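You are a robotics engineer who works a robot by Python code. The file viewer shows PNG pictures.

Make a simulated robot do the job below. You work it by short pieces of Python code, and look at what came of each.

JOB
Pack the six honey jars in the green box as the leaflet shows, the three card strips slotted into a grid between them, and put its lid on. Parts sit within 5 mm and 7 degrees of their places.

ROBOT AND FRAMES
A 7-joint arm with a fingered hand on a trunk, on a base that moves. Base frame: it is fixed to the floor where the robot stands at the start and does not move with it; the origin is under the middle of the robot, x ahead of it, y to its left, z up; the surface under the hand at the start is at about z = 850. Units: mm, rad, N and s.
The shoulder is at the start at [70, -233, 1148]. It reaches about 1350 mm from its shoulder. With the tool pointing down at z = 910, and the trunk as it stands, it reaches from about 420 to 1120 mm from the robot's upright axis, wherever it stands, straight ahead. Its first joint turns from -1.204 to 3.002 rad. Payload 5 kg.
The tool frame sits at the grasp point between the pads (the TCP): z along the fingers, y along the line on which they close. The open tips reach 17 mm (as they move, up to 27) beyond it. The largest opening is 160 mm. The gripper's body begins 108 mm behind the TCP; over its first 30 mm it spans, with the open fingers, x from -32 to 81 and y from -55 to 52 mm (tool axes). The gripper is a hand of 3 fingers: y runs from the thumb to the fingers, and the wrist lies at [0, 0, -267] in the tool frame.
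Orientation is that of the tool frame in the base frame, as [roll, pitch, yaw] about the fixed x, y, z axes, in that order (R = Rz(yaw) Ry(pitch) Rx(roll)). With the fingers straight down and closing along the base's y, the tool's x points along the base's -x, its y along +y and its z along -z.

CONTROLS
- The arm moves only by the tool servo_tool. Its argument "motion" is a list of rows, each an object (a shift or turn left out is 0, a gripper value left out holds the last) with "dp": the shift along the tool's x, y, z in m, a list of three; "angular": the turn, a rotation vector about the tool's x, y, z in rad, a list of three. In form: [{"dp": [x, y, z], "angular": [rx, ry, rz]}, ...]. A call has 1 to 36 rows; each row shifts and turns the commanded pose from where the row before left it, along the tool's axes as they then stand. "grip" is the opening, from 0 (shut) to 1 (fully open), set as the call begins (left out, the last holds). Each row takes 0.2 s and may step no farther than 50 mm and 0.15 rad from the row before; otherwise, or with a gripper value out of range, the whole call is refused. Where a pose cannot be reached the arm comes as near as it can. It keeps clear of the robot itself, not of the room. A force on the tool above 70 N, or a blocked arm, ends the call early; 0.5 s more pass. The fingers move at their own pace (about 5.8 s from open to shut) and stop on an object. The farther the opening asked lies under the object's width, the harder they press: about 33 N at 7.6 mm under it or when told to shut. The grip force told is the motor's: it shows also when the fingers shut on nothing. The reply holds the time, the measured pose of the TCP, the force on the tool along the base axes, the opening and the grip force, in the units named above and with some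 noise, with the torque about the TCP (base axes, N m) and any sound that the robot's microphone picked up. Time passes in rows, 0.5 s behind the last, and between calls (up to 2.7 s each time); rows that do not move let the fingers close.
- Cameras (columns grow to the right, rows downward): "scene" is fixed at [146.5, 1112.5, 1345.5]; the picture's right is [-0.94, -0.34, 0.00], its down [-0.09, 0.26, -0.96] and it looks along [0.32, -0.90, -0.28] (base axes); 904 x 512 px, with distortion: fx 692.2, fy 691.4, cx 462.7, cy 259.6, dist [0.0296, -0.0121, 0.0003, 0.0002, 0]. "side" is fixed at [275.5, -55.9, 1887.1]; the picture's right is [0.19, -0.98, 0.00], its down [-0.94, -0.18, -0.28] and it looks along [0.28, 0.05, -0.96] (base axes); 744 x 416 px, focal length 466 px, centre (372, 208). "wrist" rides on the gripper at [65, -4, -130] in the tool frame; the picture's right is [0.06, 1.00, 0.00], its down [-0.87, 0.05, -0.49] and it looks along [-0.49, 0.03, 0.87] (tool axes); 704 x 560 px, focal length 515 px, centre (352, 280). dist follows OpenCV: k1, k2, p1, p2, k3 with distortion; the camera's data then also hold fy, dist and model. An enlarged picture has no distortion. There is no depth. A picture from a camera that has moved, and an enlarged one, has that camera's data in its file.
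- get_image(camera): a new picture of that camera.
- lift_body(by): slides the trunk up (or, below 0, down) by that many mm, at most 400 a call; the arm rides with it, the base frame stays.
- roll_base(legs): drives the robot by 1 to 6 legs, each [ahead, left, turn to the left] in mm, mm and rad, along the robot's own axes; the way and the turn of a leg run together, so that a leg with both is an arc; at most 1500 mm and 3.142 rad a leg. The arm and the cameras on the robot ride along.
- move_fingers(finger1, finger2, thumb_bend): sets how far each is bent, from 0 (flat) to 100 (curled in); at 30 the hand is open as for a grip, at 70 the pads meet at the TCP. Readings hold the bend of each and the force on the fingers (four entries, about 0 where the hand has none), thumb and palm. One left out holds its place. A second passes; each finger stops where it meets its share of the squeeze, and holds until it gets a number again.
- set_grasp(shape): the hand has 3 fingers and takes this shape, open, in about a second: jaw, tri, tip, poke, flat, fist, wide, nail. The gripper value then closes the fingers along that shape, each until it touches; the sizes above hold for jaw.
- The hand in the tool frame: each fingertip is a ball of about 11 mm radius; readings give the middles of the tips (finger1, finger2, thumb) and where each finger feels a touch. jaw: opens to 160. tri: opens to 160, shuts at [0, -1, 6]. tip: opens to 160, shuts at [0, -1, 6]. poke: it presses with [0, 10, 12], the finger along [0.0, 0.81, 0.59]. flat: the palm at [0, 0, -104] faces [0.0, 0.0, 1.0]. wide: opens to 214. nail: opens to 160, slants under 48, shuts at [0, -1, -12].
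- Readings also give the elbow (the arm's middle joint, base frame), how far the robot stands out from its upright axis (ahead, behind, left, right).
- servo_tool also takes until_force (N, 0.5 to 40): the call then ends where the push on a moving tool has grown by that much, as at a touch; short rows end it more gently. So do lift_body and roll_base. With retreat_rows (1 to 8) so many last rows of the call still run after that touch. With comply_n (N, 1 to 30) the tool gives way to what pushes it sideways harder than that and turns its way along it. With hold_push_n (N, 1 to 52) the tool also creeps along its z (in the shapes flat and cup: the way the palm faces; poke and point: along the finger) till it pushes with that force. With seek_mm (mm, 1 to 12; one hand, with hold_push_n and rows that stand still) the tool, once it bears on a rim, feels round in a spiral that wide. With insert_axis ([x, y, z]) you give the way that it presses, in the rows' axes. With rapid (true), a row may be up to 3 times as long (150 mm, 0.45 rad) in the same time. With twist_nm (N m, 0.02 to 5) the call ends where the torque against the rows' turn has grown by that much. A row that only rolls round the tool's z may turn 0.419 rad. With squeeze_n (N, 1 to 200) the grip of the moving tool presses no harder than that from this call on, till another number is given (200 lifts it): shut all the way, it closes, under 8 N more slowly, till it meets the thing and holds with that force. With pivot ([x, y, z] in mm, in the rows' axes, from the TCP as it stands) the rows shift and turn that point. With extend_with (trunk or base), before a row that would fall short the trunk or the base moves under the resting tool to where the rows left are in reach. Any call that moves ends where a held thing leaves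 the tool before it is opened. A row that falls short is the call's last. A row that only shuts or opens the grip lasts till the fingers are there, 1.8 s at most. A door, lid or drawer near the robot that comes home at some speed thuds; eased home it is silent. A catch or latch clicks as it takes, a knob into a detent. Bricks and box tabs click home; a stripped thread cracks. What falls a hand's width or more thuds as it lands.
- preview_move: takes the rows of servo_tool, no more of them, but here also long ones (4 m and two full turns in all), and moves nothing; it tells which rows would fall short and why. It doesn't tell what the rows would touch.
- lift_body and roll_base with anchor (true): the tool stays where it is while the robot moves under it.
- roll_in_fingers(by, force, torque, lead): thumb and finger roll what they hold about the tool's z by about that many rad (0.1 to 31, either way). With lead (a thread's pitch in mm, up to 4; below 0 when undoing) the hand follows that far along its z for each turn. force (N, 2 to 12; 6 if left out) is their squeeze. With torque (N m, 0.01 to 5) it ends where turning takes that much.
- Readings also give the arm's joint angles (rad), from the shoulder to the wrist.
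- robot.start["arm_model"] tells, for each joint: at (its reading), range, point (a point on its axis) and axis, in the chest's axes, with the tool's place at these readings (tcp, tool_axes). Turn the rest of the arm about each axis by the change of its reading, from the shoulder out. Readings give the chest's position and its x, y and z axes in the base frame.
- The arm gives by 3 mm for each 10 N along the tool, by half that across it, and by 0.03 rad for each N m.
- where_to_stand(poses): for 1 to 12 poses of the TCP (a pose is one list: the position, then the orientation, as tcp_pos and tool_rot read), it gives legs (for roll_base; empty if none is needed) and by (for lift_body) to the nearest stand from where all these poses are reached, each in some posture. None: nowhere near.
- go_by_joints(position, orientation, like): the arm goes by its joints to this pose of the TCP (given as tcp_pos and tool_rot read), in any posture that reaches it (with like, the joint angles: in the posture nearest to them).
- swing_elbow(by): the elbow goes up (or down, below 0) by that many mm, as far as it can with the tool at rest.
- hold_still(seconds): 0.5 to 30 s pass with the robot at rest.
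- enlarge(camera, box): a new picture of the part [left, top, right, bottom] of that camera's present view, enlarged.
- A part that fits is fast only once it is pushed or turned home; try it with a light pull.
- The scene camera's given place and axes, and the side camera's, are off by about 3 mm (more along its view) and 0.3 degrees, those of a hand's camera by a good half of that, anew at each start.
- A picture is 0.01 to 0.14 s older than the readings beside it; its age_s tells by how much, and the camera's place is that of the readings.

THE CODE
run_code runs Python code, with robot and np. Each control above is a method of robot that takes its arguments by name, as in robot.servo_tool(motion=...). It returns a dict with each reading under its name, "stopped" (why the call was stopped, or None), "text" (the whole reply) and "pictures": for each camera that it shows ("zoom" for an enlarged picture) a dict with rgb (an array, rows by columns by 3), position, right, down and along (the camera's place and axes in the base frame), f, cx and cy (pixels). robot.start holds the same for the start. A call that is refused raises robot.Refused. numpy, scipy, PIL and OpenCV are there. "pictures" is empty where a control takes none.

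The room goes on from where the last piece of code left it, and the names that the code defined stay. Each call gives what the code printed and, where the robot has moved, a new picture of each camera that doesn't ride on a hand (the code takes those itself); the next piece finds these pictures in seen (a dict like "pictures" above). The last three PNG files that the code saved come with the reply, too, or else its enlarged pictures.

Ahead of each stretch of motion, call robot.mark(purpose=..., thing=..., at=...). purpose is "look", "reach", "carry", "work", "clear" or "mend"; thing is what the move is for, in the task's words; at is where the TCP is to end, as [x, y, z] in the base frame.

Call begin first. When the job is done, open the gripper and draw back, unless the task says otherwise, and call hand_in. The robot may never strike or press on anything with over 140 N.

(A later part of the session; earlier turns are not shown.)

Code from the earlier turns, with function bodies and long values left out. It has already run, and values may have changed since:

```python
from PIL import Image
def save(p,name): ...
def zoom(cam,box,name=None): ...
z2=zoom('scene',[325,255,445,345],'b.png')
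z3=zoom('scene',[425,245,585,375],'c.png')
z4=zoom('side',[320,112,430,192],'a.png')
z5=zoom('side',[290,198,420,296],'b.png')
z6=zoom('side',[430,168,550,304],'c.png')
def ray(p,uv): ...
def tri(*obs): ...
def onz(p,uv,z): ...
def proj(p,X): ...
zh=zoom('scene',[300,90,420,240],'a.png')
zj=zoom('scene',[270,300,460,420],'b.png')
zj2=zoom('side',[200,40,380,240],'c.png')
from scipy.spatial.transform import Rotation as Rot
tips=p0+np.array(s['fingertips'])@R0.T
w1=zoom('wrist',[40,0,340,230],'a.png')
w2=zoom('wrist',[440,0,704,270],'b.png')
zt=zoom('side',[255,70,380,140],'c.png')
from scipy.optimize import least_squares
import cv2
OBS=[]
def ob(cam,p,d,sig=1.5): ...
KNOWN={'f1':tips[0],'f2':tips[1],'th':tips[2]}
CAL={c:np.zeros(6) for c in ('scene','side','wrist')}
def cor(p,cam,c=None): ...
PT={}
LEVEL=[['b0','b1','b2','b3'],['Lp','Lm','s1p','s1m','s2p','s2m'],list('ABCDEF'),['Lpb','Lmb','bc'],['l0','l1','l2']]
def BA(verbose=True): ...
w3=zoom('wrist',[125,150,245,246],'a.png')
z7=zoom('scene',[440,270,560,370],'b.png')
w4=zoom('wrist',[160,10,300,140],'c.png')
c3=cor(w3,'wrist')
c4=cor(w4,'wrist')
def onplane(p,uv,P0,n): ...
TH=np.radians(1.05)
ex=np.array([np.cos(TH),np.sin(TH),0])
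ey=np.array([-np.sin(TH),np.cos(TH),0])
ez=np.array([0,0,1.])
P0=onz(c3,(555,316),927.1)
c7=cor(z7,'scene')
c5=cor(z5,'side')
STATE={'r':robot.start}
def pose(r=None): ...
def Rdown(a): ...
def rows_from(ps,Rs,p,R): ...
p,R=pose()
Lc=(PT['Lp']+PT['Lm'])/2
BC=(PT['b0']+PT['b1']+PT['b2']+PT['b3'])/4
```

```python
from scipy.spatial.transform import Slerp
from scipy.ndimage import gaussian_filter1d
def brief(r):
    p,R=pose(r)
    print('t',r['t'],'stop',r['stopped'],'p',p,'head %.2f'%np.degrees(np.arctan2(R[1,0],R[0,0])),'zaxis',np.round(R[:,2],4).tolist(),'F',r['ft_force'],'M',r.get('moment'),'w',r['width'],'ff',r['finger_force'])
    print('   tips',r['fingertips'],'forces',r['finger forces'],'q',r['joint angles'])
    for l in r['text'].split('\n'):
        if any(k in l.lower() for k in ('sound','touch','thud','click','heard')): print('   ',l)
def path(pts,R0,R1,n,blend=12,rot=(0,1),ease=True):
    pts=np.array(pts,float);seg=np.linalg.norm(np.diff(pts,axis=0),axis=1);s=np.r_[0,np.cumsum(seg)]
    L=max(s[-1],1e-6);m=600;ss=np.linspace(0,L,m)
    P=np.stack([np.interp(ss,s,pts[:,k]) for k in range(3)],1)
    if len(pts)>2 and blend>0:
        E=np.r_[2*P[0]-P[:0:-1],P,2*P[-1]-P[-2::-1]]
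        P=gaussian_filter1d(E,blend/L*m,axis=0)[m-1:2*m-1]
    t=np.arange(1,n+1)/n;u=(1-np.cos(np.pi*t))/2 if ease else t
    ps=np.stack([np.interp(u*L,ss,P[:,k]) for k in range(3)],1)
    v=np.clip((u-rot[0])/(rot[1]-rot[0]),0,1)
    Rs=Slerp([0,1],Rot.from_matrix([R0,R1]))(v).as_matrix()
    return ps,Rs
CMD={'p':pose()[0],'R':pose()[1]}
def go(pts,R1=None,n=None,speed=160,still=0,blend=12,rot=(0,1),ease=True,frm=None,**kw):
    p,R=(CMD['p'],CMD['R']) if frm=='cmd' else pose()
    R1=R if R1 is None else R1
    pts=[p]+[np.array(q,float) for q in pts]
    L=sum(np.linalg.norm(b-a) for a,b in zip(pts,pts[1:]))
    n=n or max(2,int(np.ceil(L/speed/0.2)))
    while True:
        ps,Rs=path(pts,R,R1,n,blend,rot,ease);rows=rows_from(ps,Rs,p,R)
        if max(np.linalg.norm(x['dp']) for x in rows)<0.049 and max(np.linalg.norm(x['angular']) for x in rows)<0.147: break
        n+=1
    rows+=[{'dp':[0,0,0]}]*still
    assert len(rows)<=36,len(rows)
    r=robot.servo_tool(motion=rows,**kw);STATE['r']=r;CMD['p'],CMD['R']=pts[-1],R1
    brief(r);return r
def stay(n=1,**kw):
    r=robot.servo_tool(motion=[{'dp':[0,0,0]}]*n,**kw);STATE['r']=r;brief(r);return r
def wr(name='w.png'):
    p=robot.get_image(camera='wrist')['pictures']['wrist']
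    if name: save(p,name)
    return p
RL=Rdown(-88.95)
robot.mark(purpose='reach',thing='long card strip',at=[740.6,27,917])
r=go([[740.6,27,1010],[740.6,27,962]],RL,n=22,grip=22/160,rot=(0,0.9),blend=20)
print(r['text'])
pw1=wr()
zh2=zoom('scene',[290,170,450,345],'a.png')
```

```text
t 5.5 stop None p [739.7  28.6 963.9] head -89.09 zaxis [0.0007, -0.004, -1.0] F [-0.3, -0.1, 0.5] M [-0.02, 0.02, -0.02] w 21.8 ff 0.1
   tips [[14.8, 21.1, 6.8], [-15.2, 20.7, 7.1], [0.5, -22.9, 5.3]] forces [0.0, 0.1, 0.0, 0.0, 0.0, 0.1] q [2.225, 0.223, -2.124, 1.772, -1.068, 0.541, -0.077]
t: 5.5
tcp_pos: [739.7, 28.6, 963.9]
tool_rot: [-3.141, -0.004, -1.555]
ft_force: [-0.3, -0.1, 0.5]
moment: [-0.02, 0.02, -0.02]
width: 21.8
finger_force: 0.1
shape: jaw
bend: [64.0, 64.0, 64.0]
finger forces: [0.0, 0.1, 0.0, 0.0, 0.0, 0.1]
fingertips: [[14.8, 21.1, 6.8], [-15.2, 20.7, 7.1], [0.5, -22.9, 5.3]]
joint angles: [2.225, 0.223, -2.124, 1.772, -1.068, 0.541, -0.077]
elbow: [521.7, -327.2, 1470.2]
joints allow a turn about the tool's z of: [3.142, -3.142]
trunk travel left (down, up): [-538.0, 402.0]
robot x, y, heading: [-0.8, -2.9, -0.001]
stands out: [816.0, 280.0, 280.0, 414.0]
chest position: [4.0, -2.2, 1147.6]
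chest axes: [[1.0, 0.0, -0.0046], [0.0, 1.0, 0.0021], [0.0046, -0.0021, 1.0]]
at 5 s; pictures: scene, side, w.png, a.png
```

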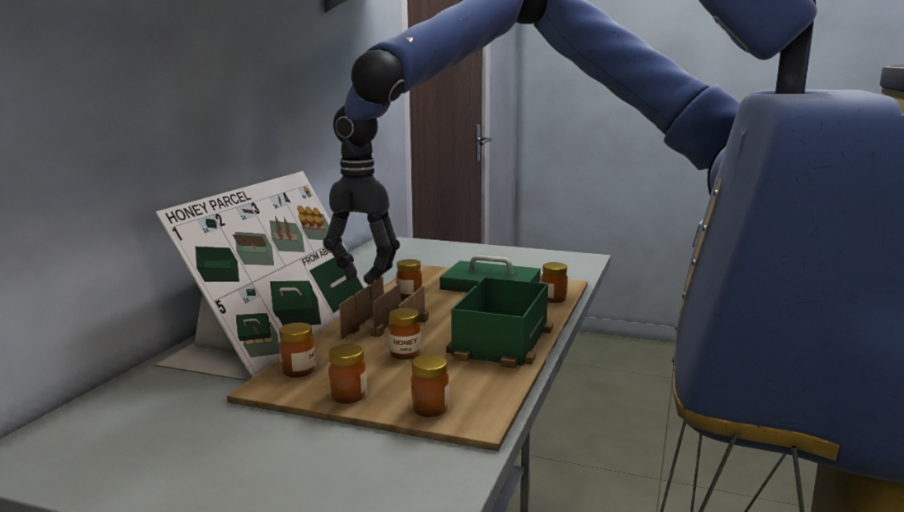

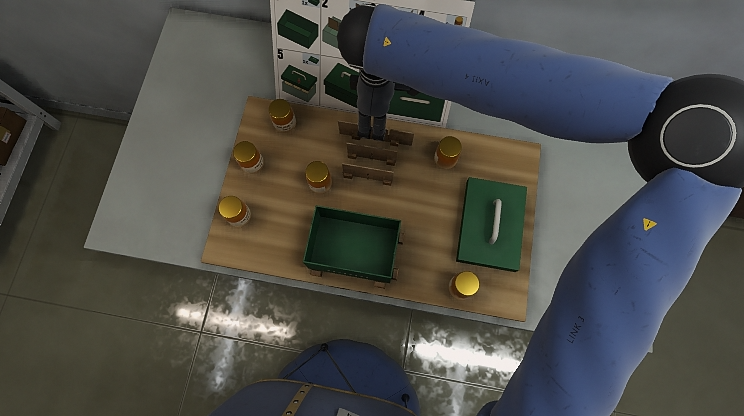

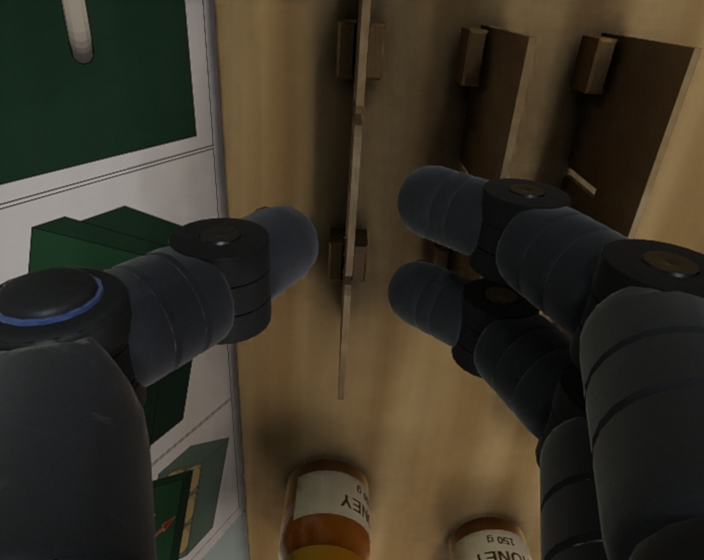

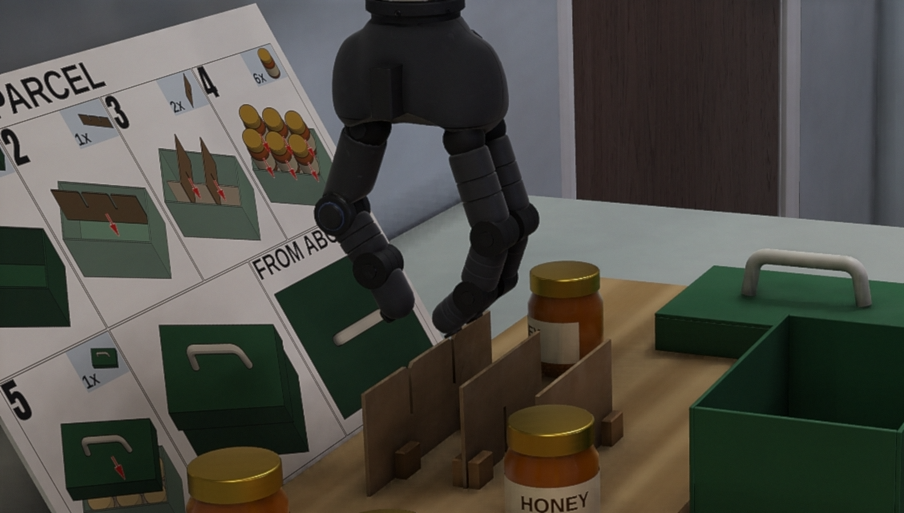

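```python
def overlay(p,cam,name,pts=(),lines=(),balls=(),box=None,sc=1,gain=1.0,gamma=1.0):
    c=cor(p,cam);im=np.asarray(p['rgb']).astype(float)/255
    im=(np.clip(im*gain,0,1)**gamma*255).astype(np.uint8)
    x0,y0=0,0
    if box: x0,y0,x1,y1=box;im=im[y0:y1,x0:x1]
    im=cv2.resize(np.ascontiguousarray(im),None,fx=sc,fy=sc,interpolation=cv2.INTER_CUBIC)
    def T(X): 
        q=(proj(c,X)-[x0,y0])*sc-0.5;return tuple(int(round(v*16)) for v in q)
    for X in pts: cv2.circle(im,T(X),32,(255,0,0),1,cv2.LINE_AA,4)
    for Ln in lines:
        for a,b in zip(Ln[:-1],Ln[1:]): cv2.line(im,T(a),T(b),(0,255,255),1,cv2.LINE_AA,4)
    for X,rad in balls:
        d=np.array(X)-c['position'];D=np.linalg.norm(d);d/=D;u=np.cross(d,[.3,.5,.8]);u/=np.linalg.norm(u);v=np.cross(d,u)
        rr=rad*D/np.sqrt(D*D-rad*rad)
        for t in np.linspace(0,2*np.pi,40): cv2.circle(im,T(X+rr*(np.cos(t)*u+np.sin(t)*v)),8,(255,255,0),1,cv2.LINE_AA,4)
    Image.fromarray(im).save(name)
def tipsW(r=None):
    r=r or STATE['r'];p,R=pose(r);return p+np.array(r['fingertips'])@R.T
tw=tipsW()
overlay(pw1,'wrist','a.png',pts=[PT[k] for k in ('Lp','s1m','s2m')],balls=[(t,11) for t in tw],box=[200,0,704,420],sc=2,gamma=0.6)
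zh3=zoom('scene',[315,225,435,310])
overlay(zh3,'scene','b.png',pts=[PT[k] for k in ('Lp','Lm','s1m','s2m')],balls=[(t,11) for t in tw],gamma=0.6)
zs3=zoom('side',[325,95,425,165])
overlay(zs3,'side','c.png',pts=[PT[k] for k in ('Lp','Lm','s1m','s2m')],balls=[(t,11) for t in tw],gamma=0.6)
print({k:v for k,v in pw1.items() if k!='rgb'})
rr=robot.get_image(camera='wrist');print(rr.keys(),{k:v for k,v in rr['pictures']['wrist'].items() if k!='rgb'})
```

```text
{'position': array([ 742.6,  -35.6, 1094. ]), 'right': array([-1.  , -0.08, -0.  ]), 'down': array([-0.07,  0.87,  0.49]), 'along': array([-0.04,  0.48, -0.87]), 'f': 515.0, 'cx': 352.0, 'cy': 280.0, 'age_s': 0.042}
dict_keys(['stopped', 'text', 'taken', 'pictures']) {'position': array([ 742.6,  -35.6, 1094. ]), 'right': array([-1.  , -0.08, -0.  ]), 'down': array([-0.07,  0.87,  0.49]), 'along': array([-0.04,  0.48, -0.87]), 'f': 515.0, 'cx': 352.0, 'cy': 280.0, 'age_s': 0.042}
at 5 s; pictures: a.png, b.png, c.png
```

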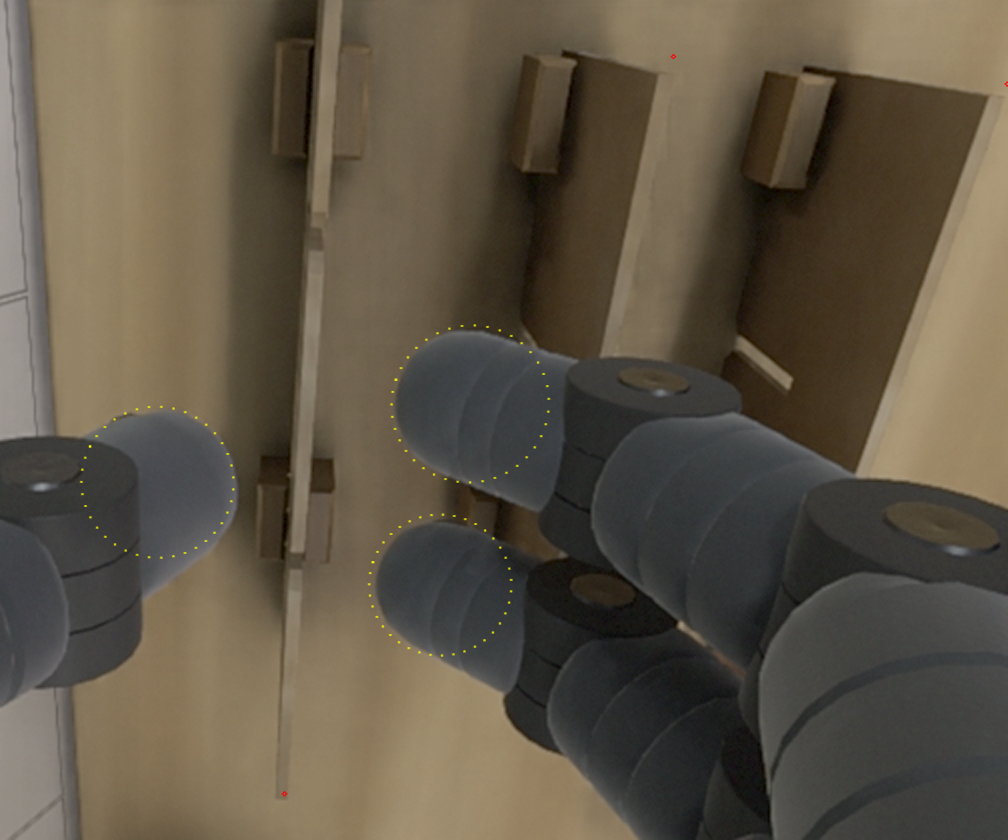

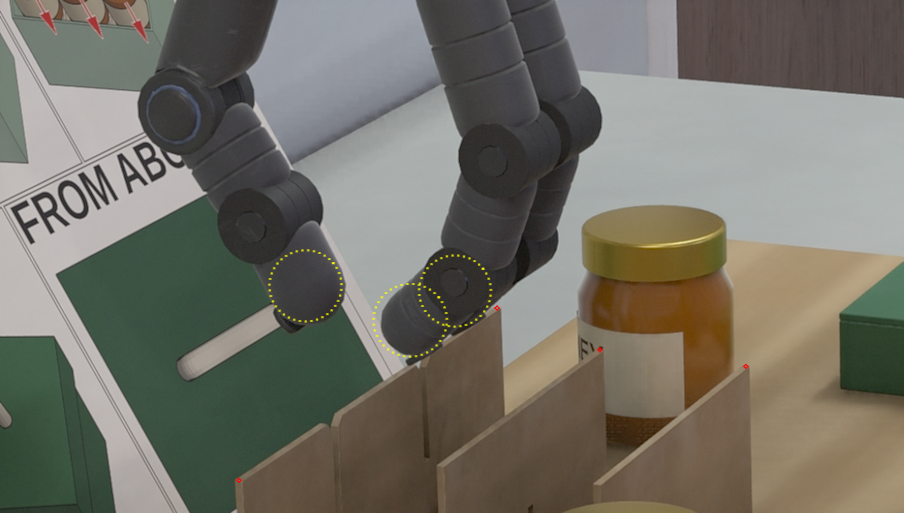

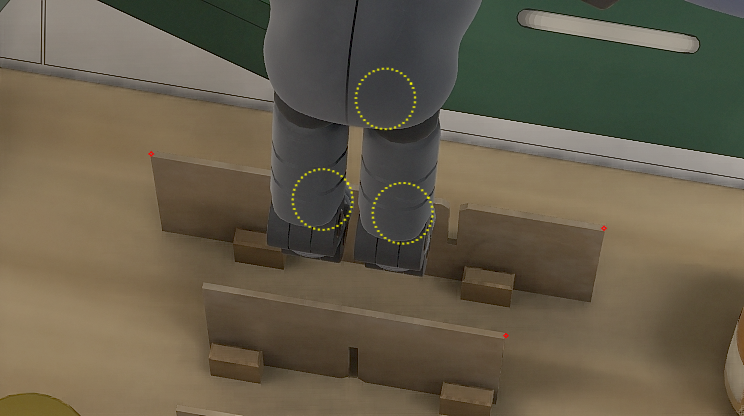

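```python
KNOWN.update({'f1b':tw[0],'f2b':tw[1],'thb':tw[2]})
ob('wrist',pw1,{'s1m':(532,36.5),'s2m':(699,48),'Lp':(341,399.5)},0.8)
ob('wrist',pw1,{'f1b':(437,204),'f2b':(423.5,295),'thb':(280.5,242)},1.5)
ob('scene',zh3,{'thb':(308,285),'f2b':(415,320)},2)
BA()
p,R=pose()
cw=cor(pw1,'wrist');cs=cor(zh3,'scene')
# knuckle centres (outer faces)
for nm,c,uv,xx in [('f dist',cw,(527,190),28),('f mid',cw,(671,263),29),('th dist',cw,(220,235),13),('f dist',cs,(455,283),-28),('f mid',cs,(492,160),-29),('th dist',cs,(251,228),-13),('th mid',cs,(170,115),-17),('th nail',cs,(292,332),0),('f nail',cs,(412,363),-15)]:
    X=onplane(c,uv,p+R[:,0]*xx,R[:,0]);print(nm,R.T@(X-p))
zh4=zoom('scene',[335,245,405,295]);overlay(zh4,'scene','a.png',gamma=0.5)
```

```text
scene [ 0.71  3.33 -0.03] [-0.12 -0.28  0.03]
side [ 1.79 -0.3   4.02] [-0.01 -0.16 -0.2 ]
wrist [-3.81 -0.93 -1.87] [-0.16  0.2  -0.01]
A [739.48 251.07 934.49] [0.59 0.58 0.53]
B [623.48 299.39 934.5 ] [0.86 1.13 0.56]
C [494.24 294.35 934.53] [0.84 1.2  0.56]
D [608.1  132.79 934.48] [0.81 1.19 0.56]
E [ 723.53 -141.94  934.47] [0.89 1.44 0.55]
F [ 433.   -221.82  934.5 ] [0.98 1.31 0.57]
Lm [742.44 -58.75 927.13] [0.6  0.72 0.47]
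Lmb [741.78 -59.37 861.93] [0.61 0.62 0.79]
Lp [739.03 115.64 927.26] [0.29 0.31 0.43]
Lpb [738.06 115.34 861.92] [0.49 0.45 0.69]
b0 [529.82 115.94 945.29] [0.69 0.79 0.65]
b1 [407.77 113.38 945.18] [0.8  0.89 0.67]
b2 [411.37 -69.4  945.18] [0.84 0.97 0.68]
b3 [533.36 -66.76 945.1 ] [0.75 0.88 0.67]
bc [793.15 359.4  861.94] [1.06 1.02 0.8 ]
l0 [ 677.96 -199.08  889.87] [0.95 1.27 0.89]
l1 [ 680.56 -330.57  889.84] [1.08 1.47 0.9 ]
l2 [ 490.   -334.5   889.84] [1.07 1.5  0.91]
s1m [692.3  -29.94 927.06] [0.33 0.36 0.44]
s1p [689.52  84.5  927.23] [0.39 0.38 0.46]
s2m [641.93 -30.68 927.03] [0.4  0.4  0.43]
s2p [639.53  83.43 927.12] [0.39 0.39 0.46]
rms 0.5077918261736722 [('side', 'th', [5.3, -2.8]), ('wrist', 'f2b', [-3.6, -1.3])]
f dist [ 28.    37.69 -15.73]
f mid [ 29.    51.3  -52.84]
th dist [ 13.   -34.07 -18.37]
f dist [-28.    41.66 -10.4 ]
f mid [-29.    55.79 -49.88]
th dist [-13.   -34.23 -15.85]
th mid [-17.   -57.66 -50.6 ]
th nail [ -0.   -29.21  21.09]
f nail [-15.    19.57  21.17]
at 5 s; pictures: a.png
```

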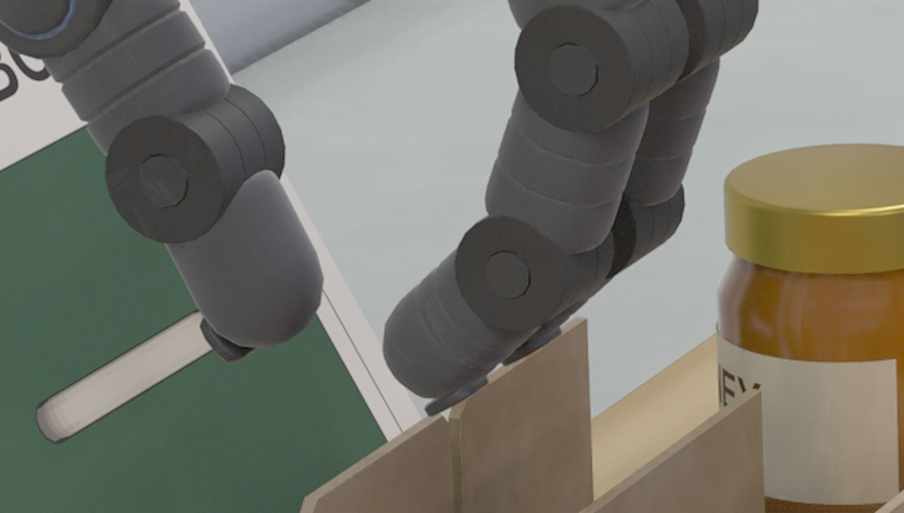

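```python
TH=np.radians(1.15);ex=np.array([np.cos(TH),np.sin(TH),0]);ey=np.array([-np.sin(TH),np.cos(TH),0])
RL=Rdown(-90+1.15)
r=go([[739.9,28.4,924.5]],RL,n=5,grip=13/160)
pw2=wr(None);overlay(pw2,'wrist','w.png',pts=[PT[k] for k in ('Lp','s1m','s2m')],balls=[(t,11) for t in tipsW()],gamma=0.6)
```

```text
t 7.0 stop None p [740.5  29.1 923.9] head -88.69 zaxis [-0.0027, 0.0029, -1.0] F [-0.5, -0.8, 0.0] M [0.0, -0.02, 0.02] w 12.0 ff 0.1
   tips [[15.2, 17.2, 6.1], [-14.8, 16.8, 5.3], [0.4, -17.2, 4.9]] forces [0.0, 0.0, 0.0, 0.0, 0.0, 0.1] q [2.175, 0.225, -2.133, 1.78, -1.049, 0.489, -0.073]
at 7 s; pictures: scene, side, w.png
```

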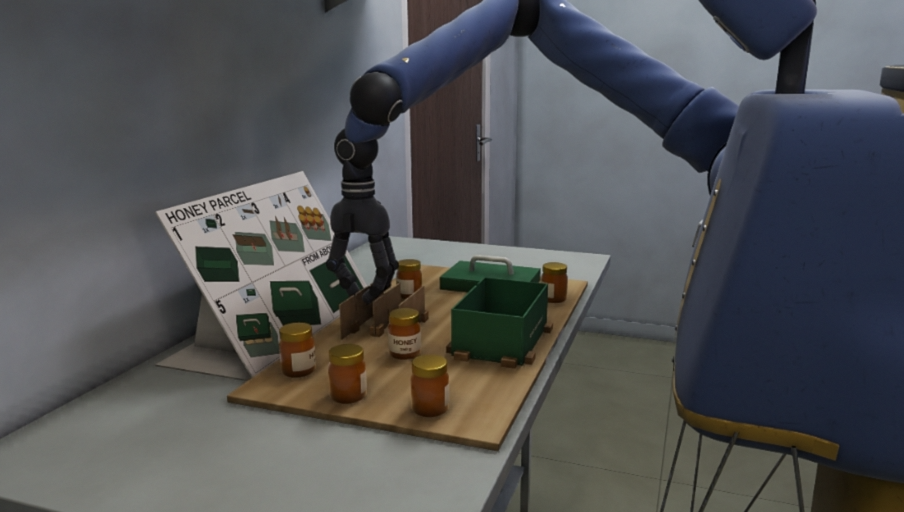

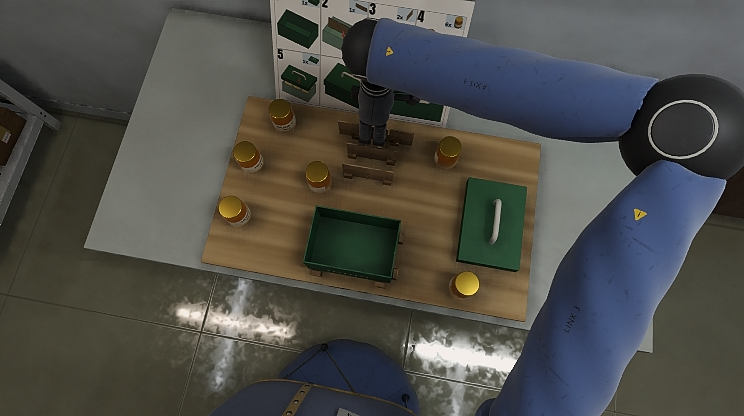

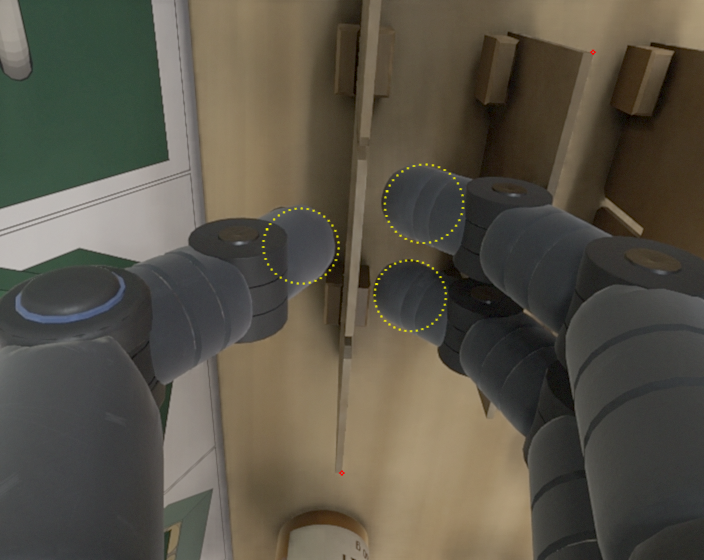

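```python
r=stay(2,grip=0,squeeze_n=12)
pw3=wr(None);overlay(pw3,'wrist','w.png',pts=[PT[k] for k in ('Lp','s1m','s2m')],gamma=0.6)
print(r['text'])
```

```text
t 8.4 stop None p [740.5  29.  923.8] head -88.69 zaxis [-0.0027, 0.0029, -1.0] F [-0.2, 0.6, 0.8] M [0.02, 0.02, -0.02] w 0.5 ff 11.5
   tips [[15.4, 9.9, 5.8], [-15.1, 10.4, 5.6], [0.0, -10.5, 3.6]] forces [5.5, 4.9, 0.1, 0.1, 10.2, 0.0] q [2.175, 0.225, -2.133, 1.78, -1.049, 0.489, -0.073]
    touch: [[15.6, 1.7, 6.6], [-15.0, 1.6, 5.0], [-0.2, -1.0, 4.3]]
t: 8.4
tcp_pos: [740.5, 29.0, 923.8]
tool_rot: [3.139, 0.003, -1.548]
ft_force: [-0.2, 0.6, 0.8]
mean force: [0.0, -0.13, 0.17]
moment: [0.02, 0.02, -0.02]
width: 0.5
finger_force: 11.5
shape: jaw
bend: [70.0, 70.0, 71.0]
finger forces: [5.5, 4.9, 0.1, 0.1, 10.2, 0.0]
fingertips: [[15.4, 9.9, 5.8], [-15.1, 10.4, 5.6], [0.0, -10.5, 3.6]]
touch: [[15.6, 1.7, 6.6], [-15.0, 1.6, 5.0], [-0.2, -1.0, 4.3]]
joint angles: [2.175, 0.225, -2.133, 1.78, -1.049, 0.489, -0.073]
elbow: [538.1, -328.6, 1448.5]
joints allow a turn about the tool's z of: [3.142, -3.142]
trunk travel left (down, up): [-538.0, 402.0]
robot x, y, heading: [-0.8, -2.9, -0.001]
stands out: [808.0, 280.0, 280.0, 416.0]
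chest position: [4.1, -2.3, 1147.6]
chest axes: [[1.0, 0.0, -0.0047], [0.0, 1.0, 0.0021], [0.0047, -0.0021, 1.0]]
at 8 s; pictures: scene, side, w.png
```

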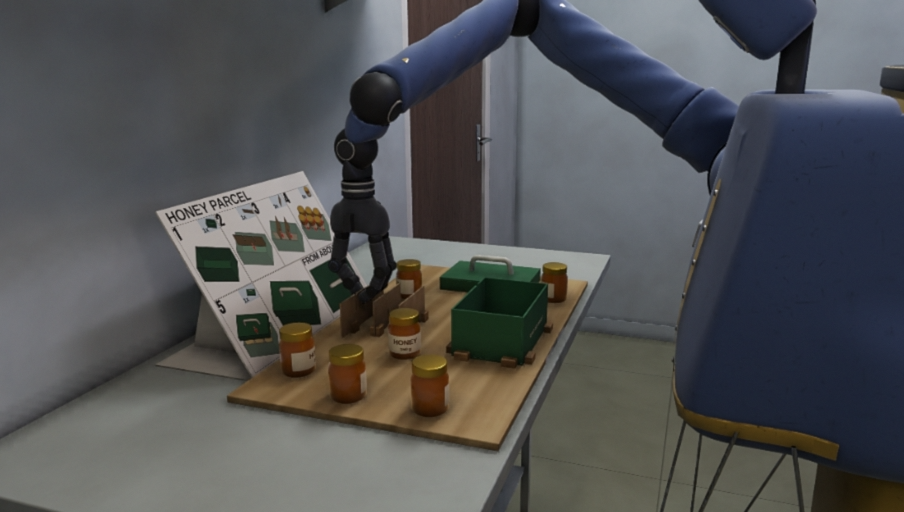

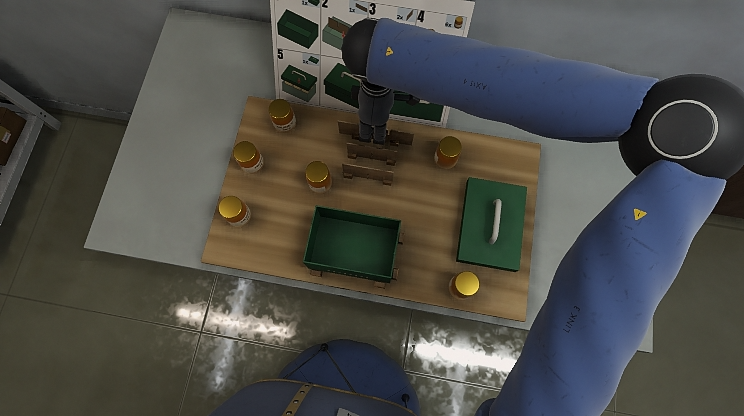

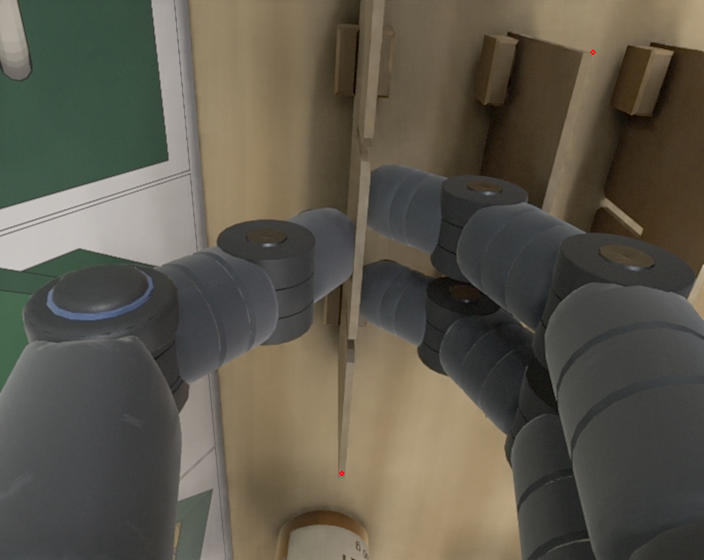

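```python
BC=(PT['b0']+PT['b1']+PT['b2']+PT['b3'])/4;print(BC)
robot.mark(purpose='carry',thing='long card strip',at=[BC[0],BC[1],927])
p,R=pose()
r=go([[p[0],p[1],1035],[BC[0]+15,BC[1]+0.5,1035],[BC[0],BC[1]+0.5,1018]],RL,n=18,blend=14)
pw4=wr(None)
rim=[PT[k] for k in ('b0','b1','b2','b3','b0')]
overlay(pw4,'wrist','w.png',lines=[rim],gamma=0.6)
za=zoom('scene',[430,205,570,330]);overlay(za,'scene','a.png',gamma=0.6)
zb=zoom('side',[285,190,420,296]);overlay(zb,'side','b.png',gamma=0.6)
```

```text
[470.58  23.29 945.19]
t 12.3 stop None p [ 467.9   22.2 1016.6] head -88.69 zaxis [-0.0016, 0.002, -1.0] F [-0.2, 0.2, 0.1] M [0.02, 0.01, 0.0] w 0.3 ff 11.6
   tips [[15.4, 9.9, 5.8], [-15.1, 10.4, 5.6], [0.0, -10.5, 3.6]] forces [5.1, 5.0, 0.1, 0.1, 10.1, 0.1] q [2.372, 0.344, -1.843, 2.332, -1.04, 0.546, 0.442]
    touch: [[15.0, 2.5, 4.8], [-15.2, 1.9, 5.2], [-0.3, -0.4, 4.8]]
at 12 s; pictures: scene, side, w.png, a.png, b.png
```

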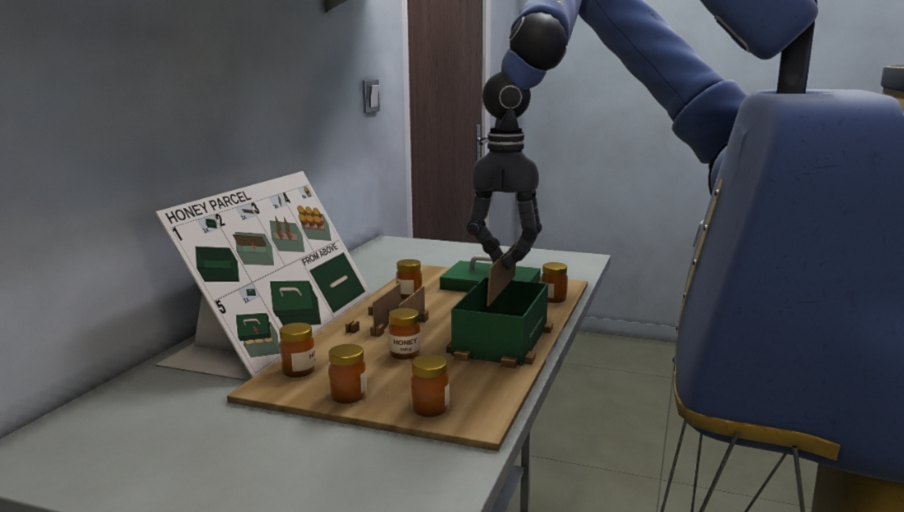

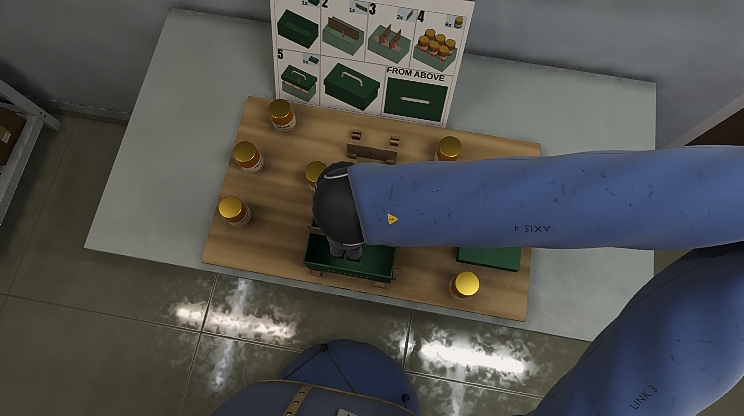

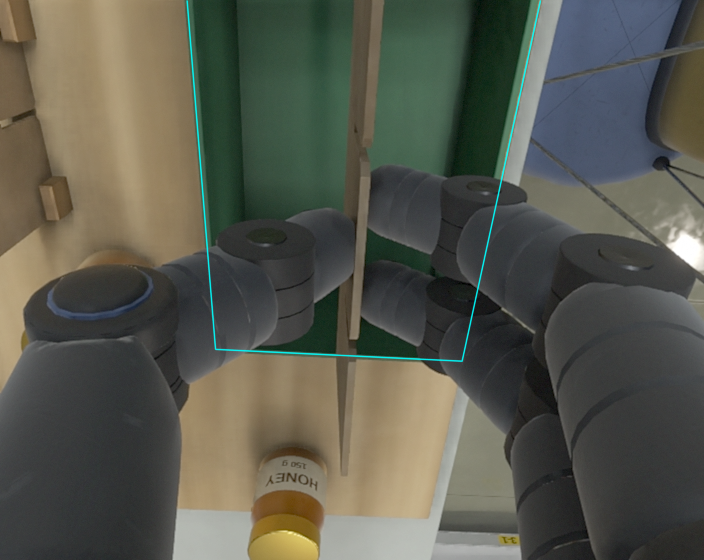

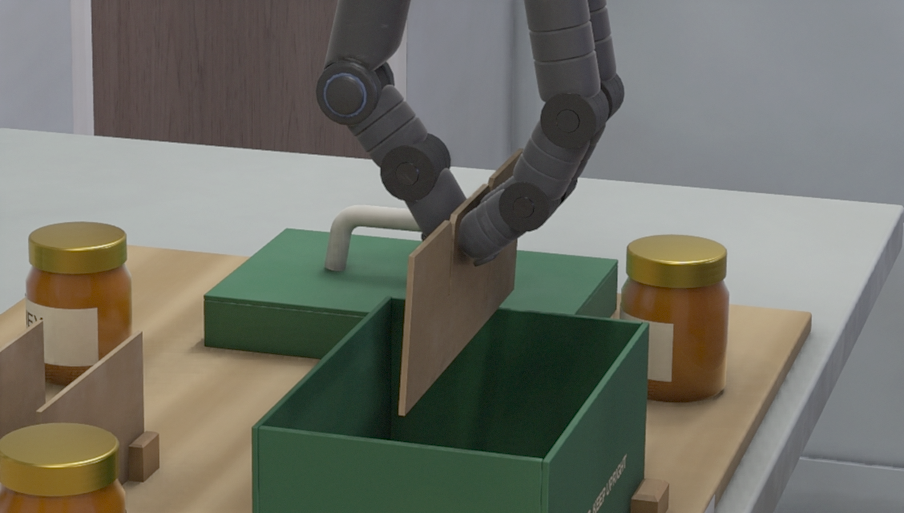

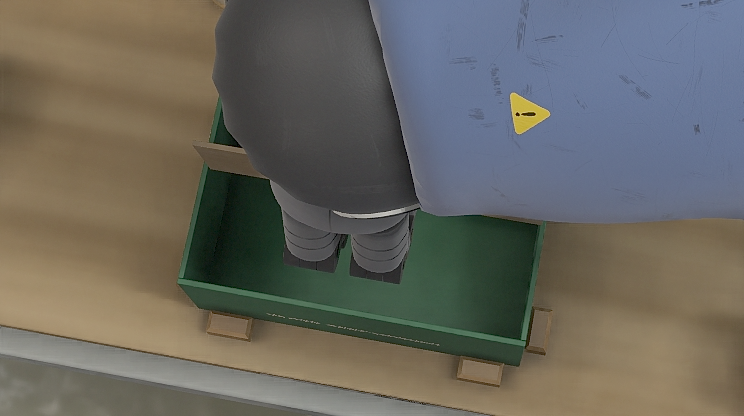

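```python
za=zoom('scene',[440,240,560,325]);overlay(za,'scene','a.png',gamma=0.6,box=[130,0,780,513],sc=2)
zb=zoom('side',[290,200,400,270]);overlay(zb,'side','b.png',gamma=0.6,box=[100,20,400,416],sc=2)
zc=zoom('wrist',[270,300,430,490]);overlay(zc,'wrist','c.png',gamma=0.7)
```

```text
at 12 s; pictures: a.png, b.png, c.png
```

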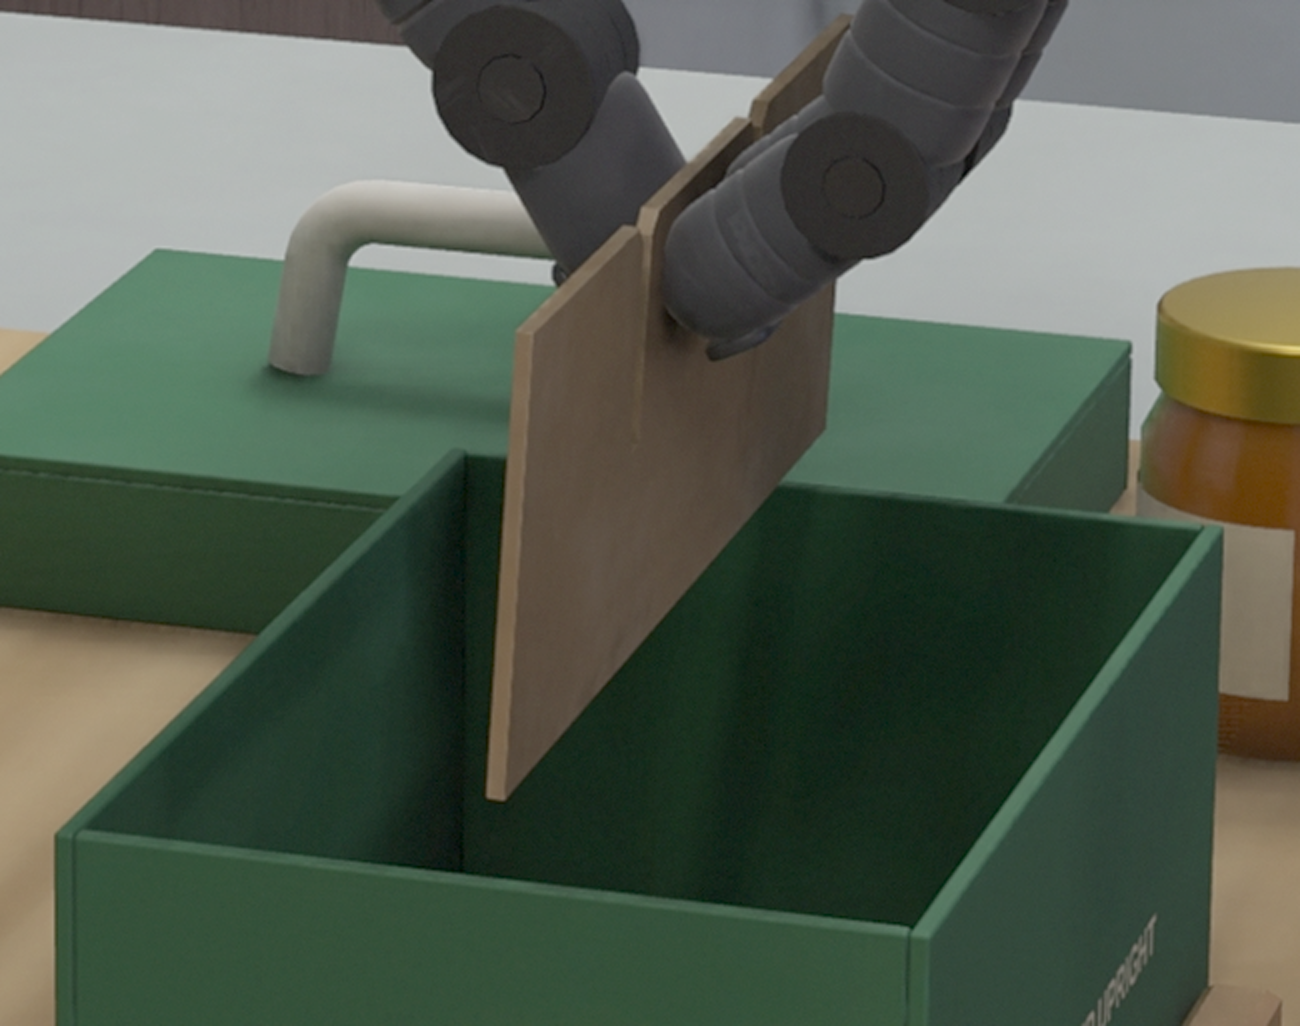

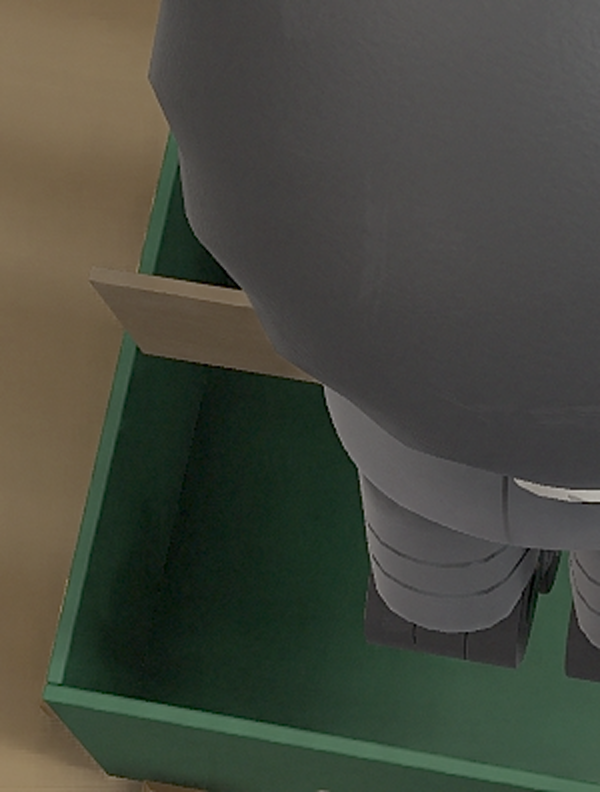

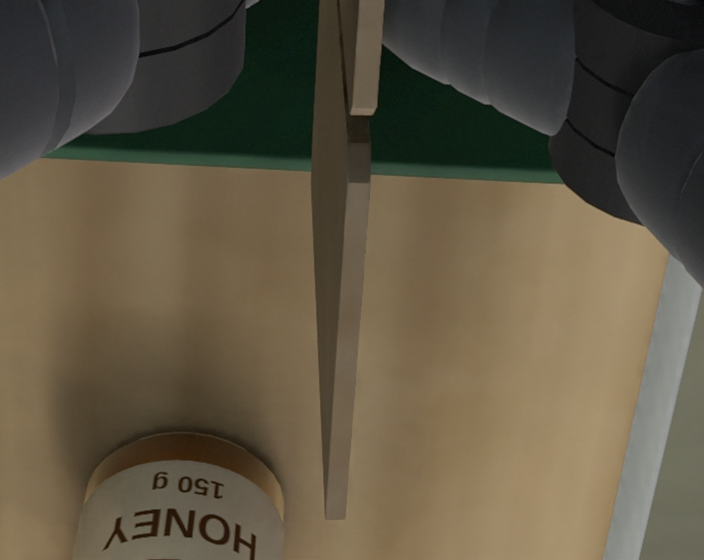

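```python
def U(uv,box,sc): return (box[0]+uv[0]/sc,box[1]+uv[1]/sc)
ca=cor(za,'scene');cb=cor(zb,'side');cc=cor(zc,'wrist')
A_=lambda uv:(ca,U(uv,[130,0],2));B_=lambda uv:(cb,U(uv,[100,20],2))
RB=np.c_[ex,ey,ez]
def inb(X): return RB.T@(np.array(X)-[BC[0],BC[1],0])
def fromb(u): return RB@np.array(u,float)+[BC[0],BC[1],0]
top,e1=tri(A_((533,334)),B_((90,279)));bot,e2=tri(A_((504,800)),B_((143,353)))
print('top',inb(top),e1,'bot',inb(bot),e2,np.linalg.norm(top-bot))
c1,e=tri(A_((931,934)),B_((44,697)));print('b1',inb(c1),e)
print('b0',inb(onz(*A_((55,835)),c1[2])),'b2',inb(onz(*A_((1223,526)),c1[2])),'b3',inb(onz(*A_((453,449)),c1[2])))
print('far bottom', inb(onplane(*A_((825,430)),bot-ey*174.6,ey)),'far top',inb(onplane(*A_((840,14)),top-ey*174.6,ey)))
print('wrist rim outer',inb(onz(cc,(50,157),945.2)),inb(onz(cc,(560,184),945.2)),'strip end',inb(onz(cc,(335,519),top[2])))
print('tcp',inb(pose()[0]))
print('tilt',np.degrees(np.arctan2(inb(bot)[0]-inb(top)[0],65)))
```

```text
top [  -4.15   85.31 1021.04] [0.2, 0.2] bot [ -0.88  85.82 955.5 ] [0.2, 0.2] 65.61649555272292
b1 [-61.03  91.26 945.75] [0.1, 0.1]
b0 [ 60.84  92.94 945.75] b2 [-61.34 -89.39 945.75] b3 [ 60.39 -88.86 945.75]
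far bottom [  0.78 -88.78 954.9 ] far top [  -0.11  -89.29 1020.76]
wrist rim outer [ 45.58  92.97 945.2 ] [-40.39  93.39 945.2 ] strip end [  -2.52   86.89 1021.04]
tcp [  -2.7    -1.04 1016.6 ]
tilt 2.881053064527818
at 12 s; pictures: none, as the robot has not moved
```

```python
def rot(ax,deg): return Rot.from_rotvec(np.array(ax)*np.radians(deg)).as_matrix()
p,R=pose()
pb=fromb([1.2,-1.6,955.2]);Rd=rot(ey,2.9)@rot(ez,-0.4)@rot(ex,-0.2)
r=go([fromb([0,0,948])+Rd@(p-pb)],Rd@R,n=4)
za=zoom('scene',[440,240,560,325]);overlay(za,'scene','a.png',gamma=0.6,box=[130,0,780,513],sc=2)
zb=zoom('side',[290,200,400,270]);overlay(zb,'side','b.png',gamma=0.6,box=[100,20,400,416],sc=2)
zc=zoom('wrist',[270,300,430,490]);overlay(zc,'wrist','c.png',gamma=0.7)
```

```text
t 13.4 stop None p [ 470.4   24.6 1010.6] head -89.21 zaxis [-0.0485, -0.0057, -0.9988] F [0.2, 0.0, -0.8] M [0.0, 0.0, -0.03] w 0.3 ff 11.9
   tips [[15.4, 9.9, 5.8], [-15.1, 10.4, 5.6], [0.0, -10.5, 3.6]] forces [5.2, 4.9, 0.0, 0.0, 10.2, 0.0] q [2.349, 0.337, -1.855, 2.304, -1.04, 0.576, 0.426]
    touch: [[14.7, 2.1, 5.3], [-15.4, 2.5, 5.2], [0.1, -1.3, 5.6]]
at 13 s; pictures: scene, side, a.png, b.png, c.png
```

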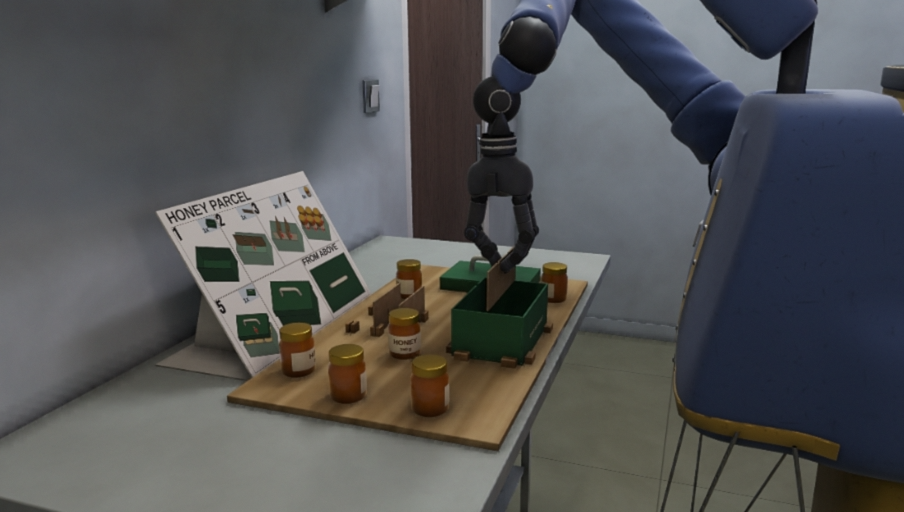

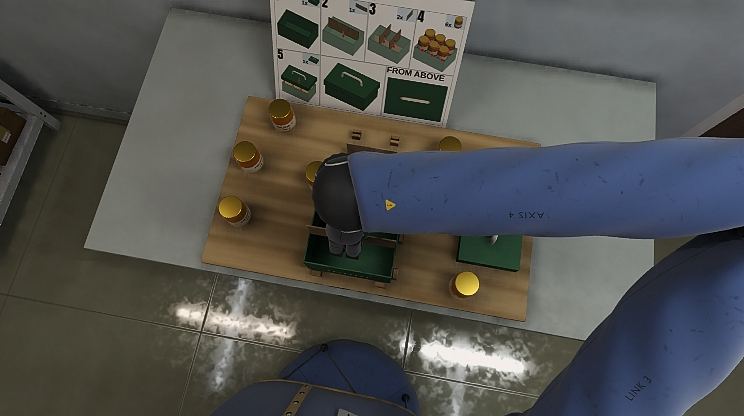

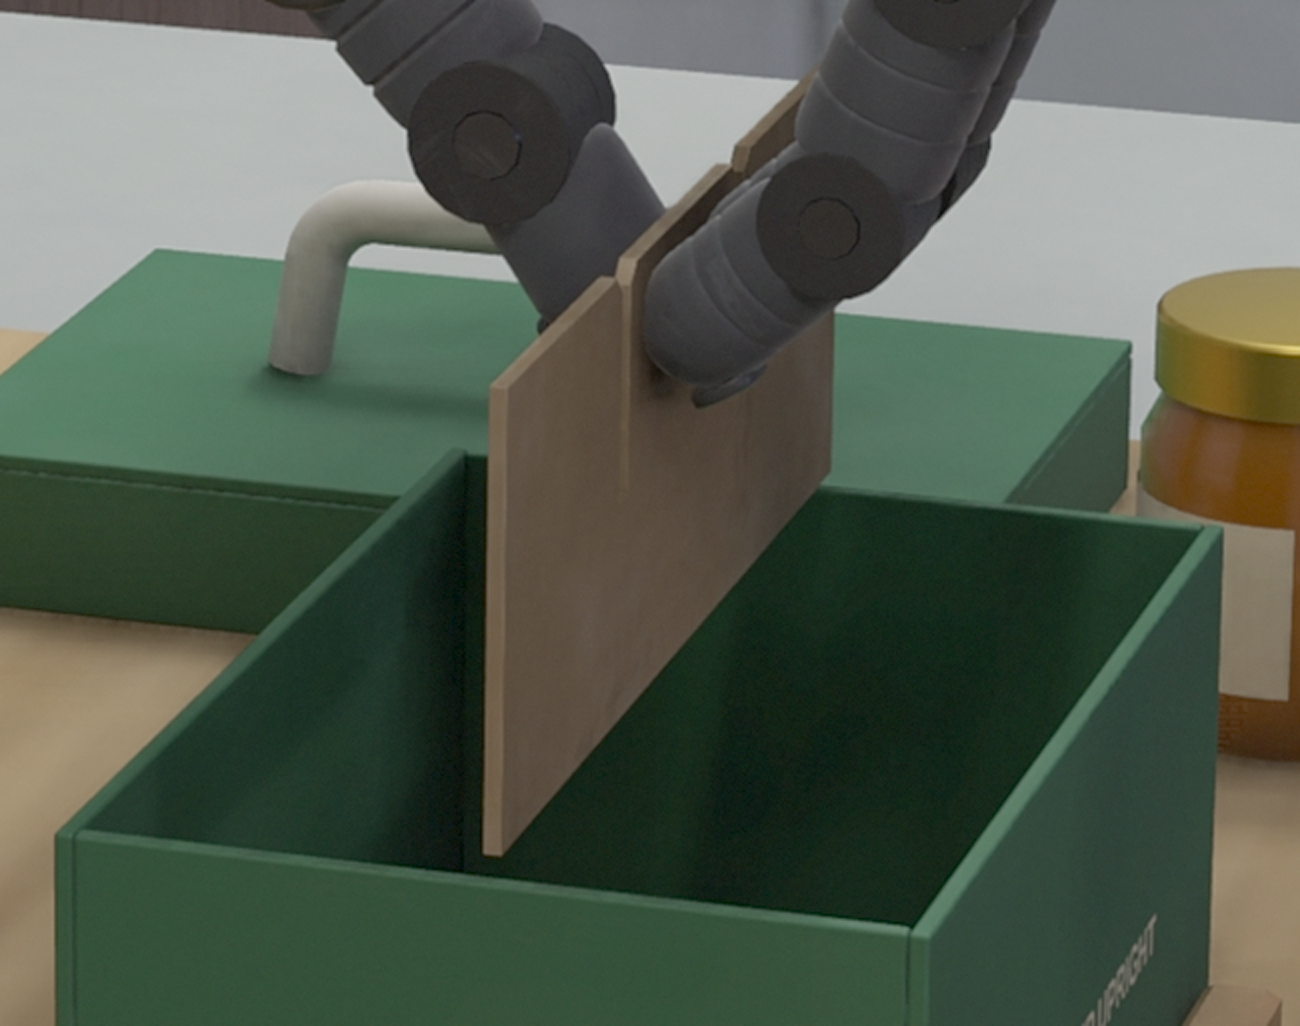

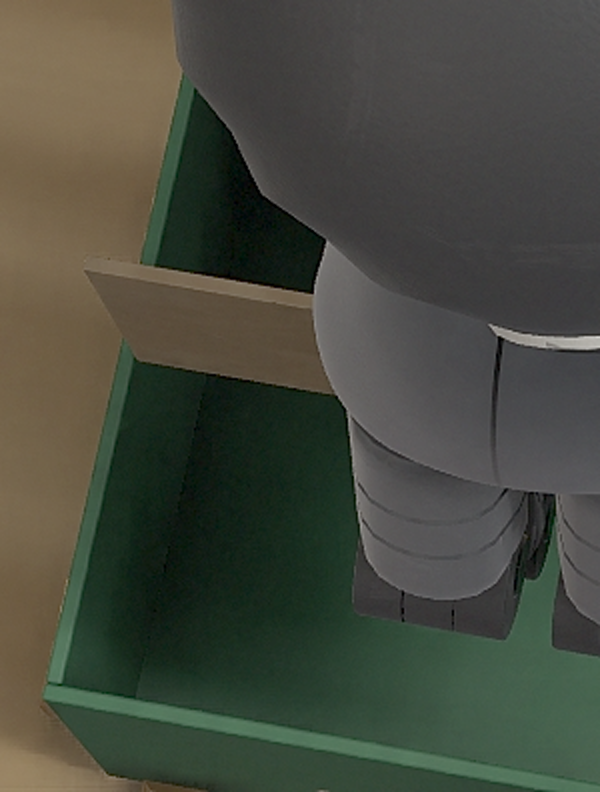

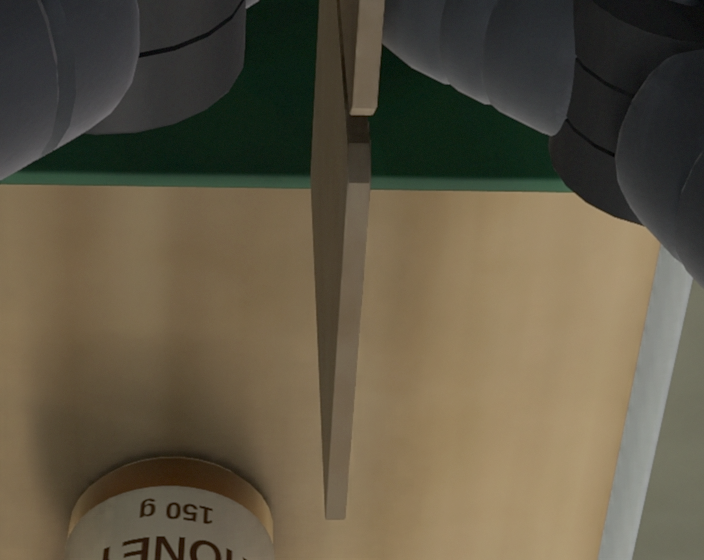

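```python
ca=cor(za,'scene');cb=cor(zb,'side');cc=cor(zc,'wrist')
top,e1=tri(A_((507,389)),B_((84,270)));bot,e2=tri(A_((501,856)),B_((137,360)))
print('top',inb(top),e1,'bot',inb(bot),e2,np.linalg.norm(top-bot))
print('inner rim',inb(onz(*B_((133,362)),945.6)),inb(onz(*B_((64,682)),945.6)),inb(onz(*B_((193,86)),945.6)))
print('far bottom', inb(onplane(*A_((830,470)),bot-ey*174.6,ey)))
zd=zoom('side',[345,205,455,275]);overlay(zd,'side','b.png',gamma=0.6,box=[200,20,500,416],sc=2)
```

```text
top [  -1.35   87.91 1013.95] [0.1, 0.1] bot [ -0.95  87.8  948.26] [0.0, 0.0] 65.68441463160744
inner rim [ -0.87  88.88 945.6 ] [-57.78  88.5  945.6 ] [ 49.78  89.13 945.6 ]
far bottom [ -0.64 -86.8  949.21]
at 13 s; pictures: b.png
```

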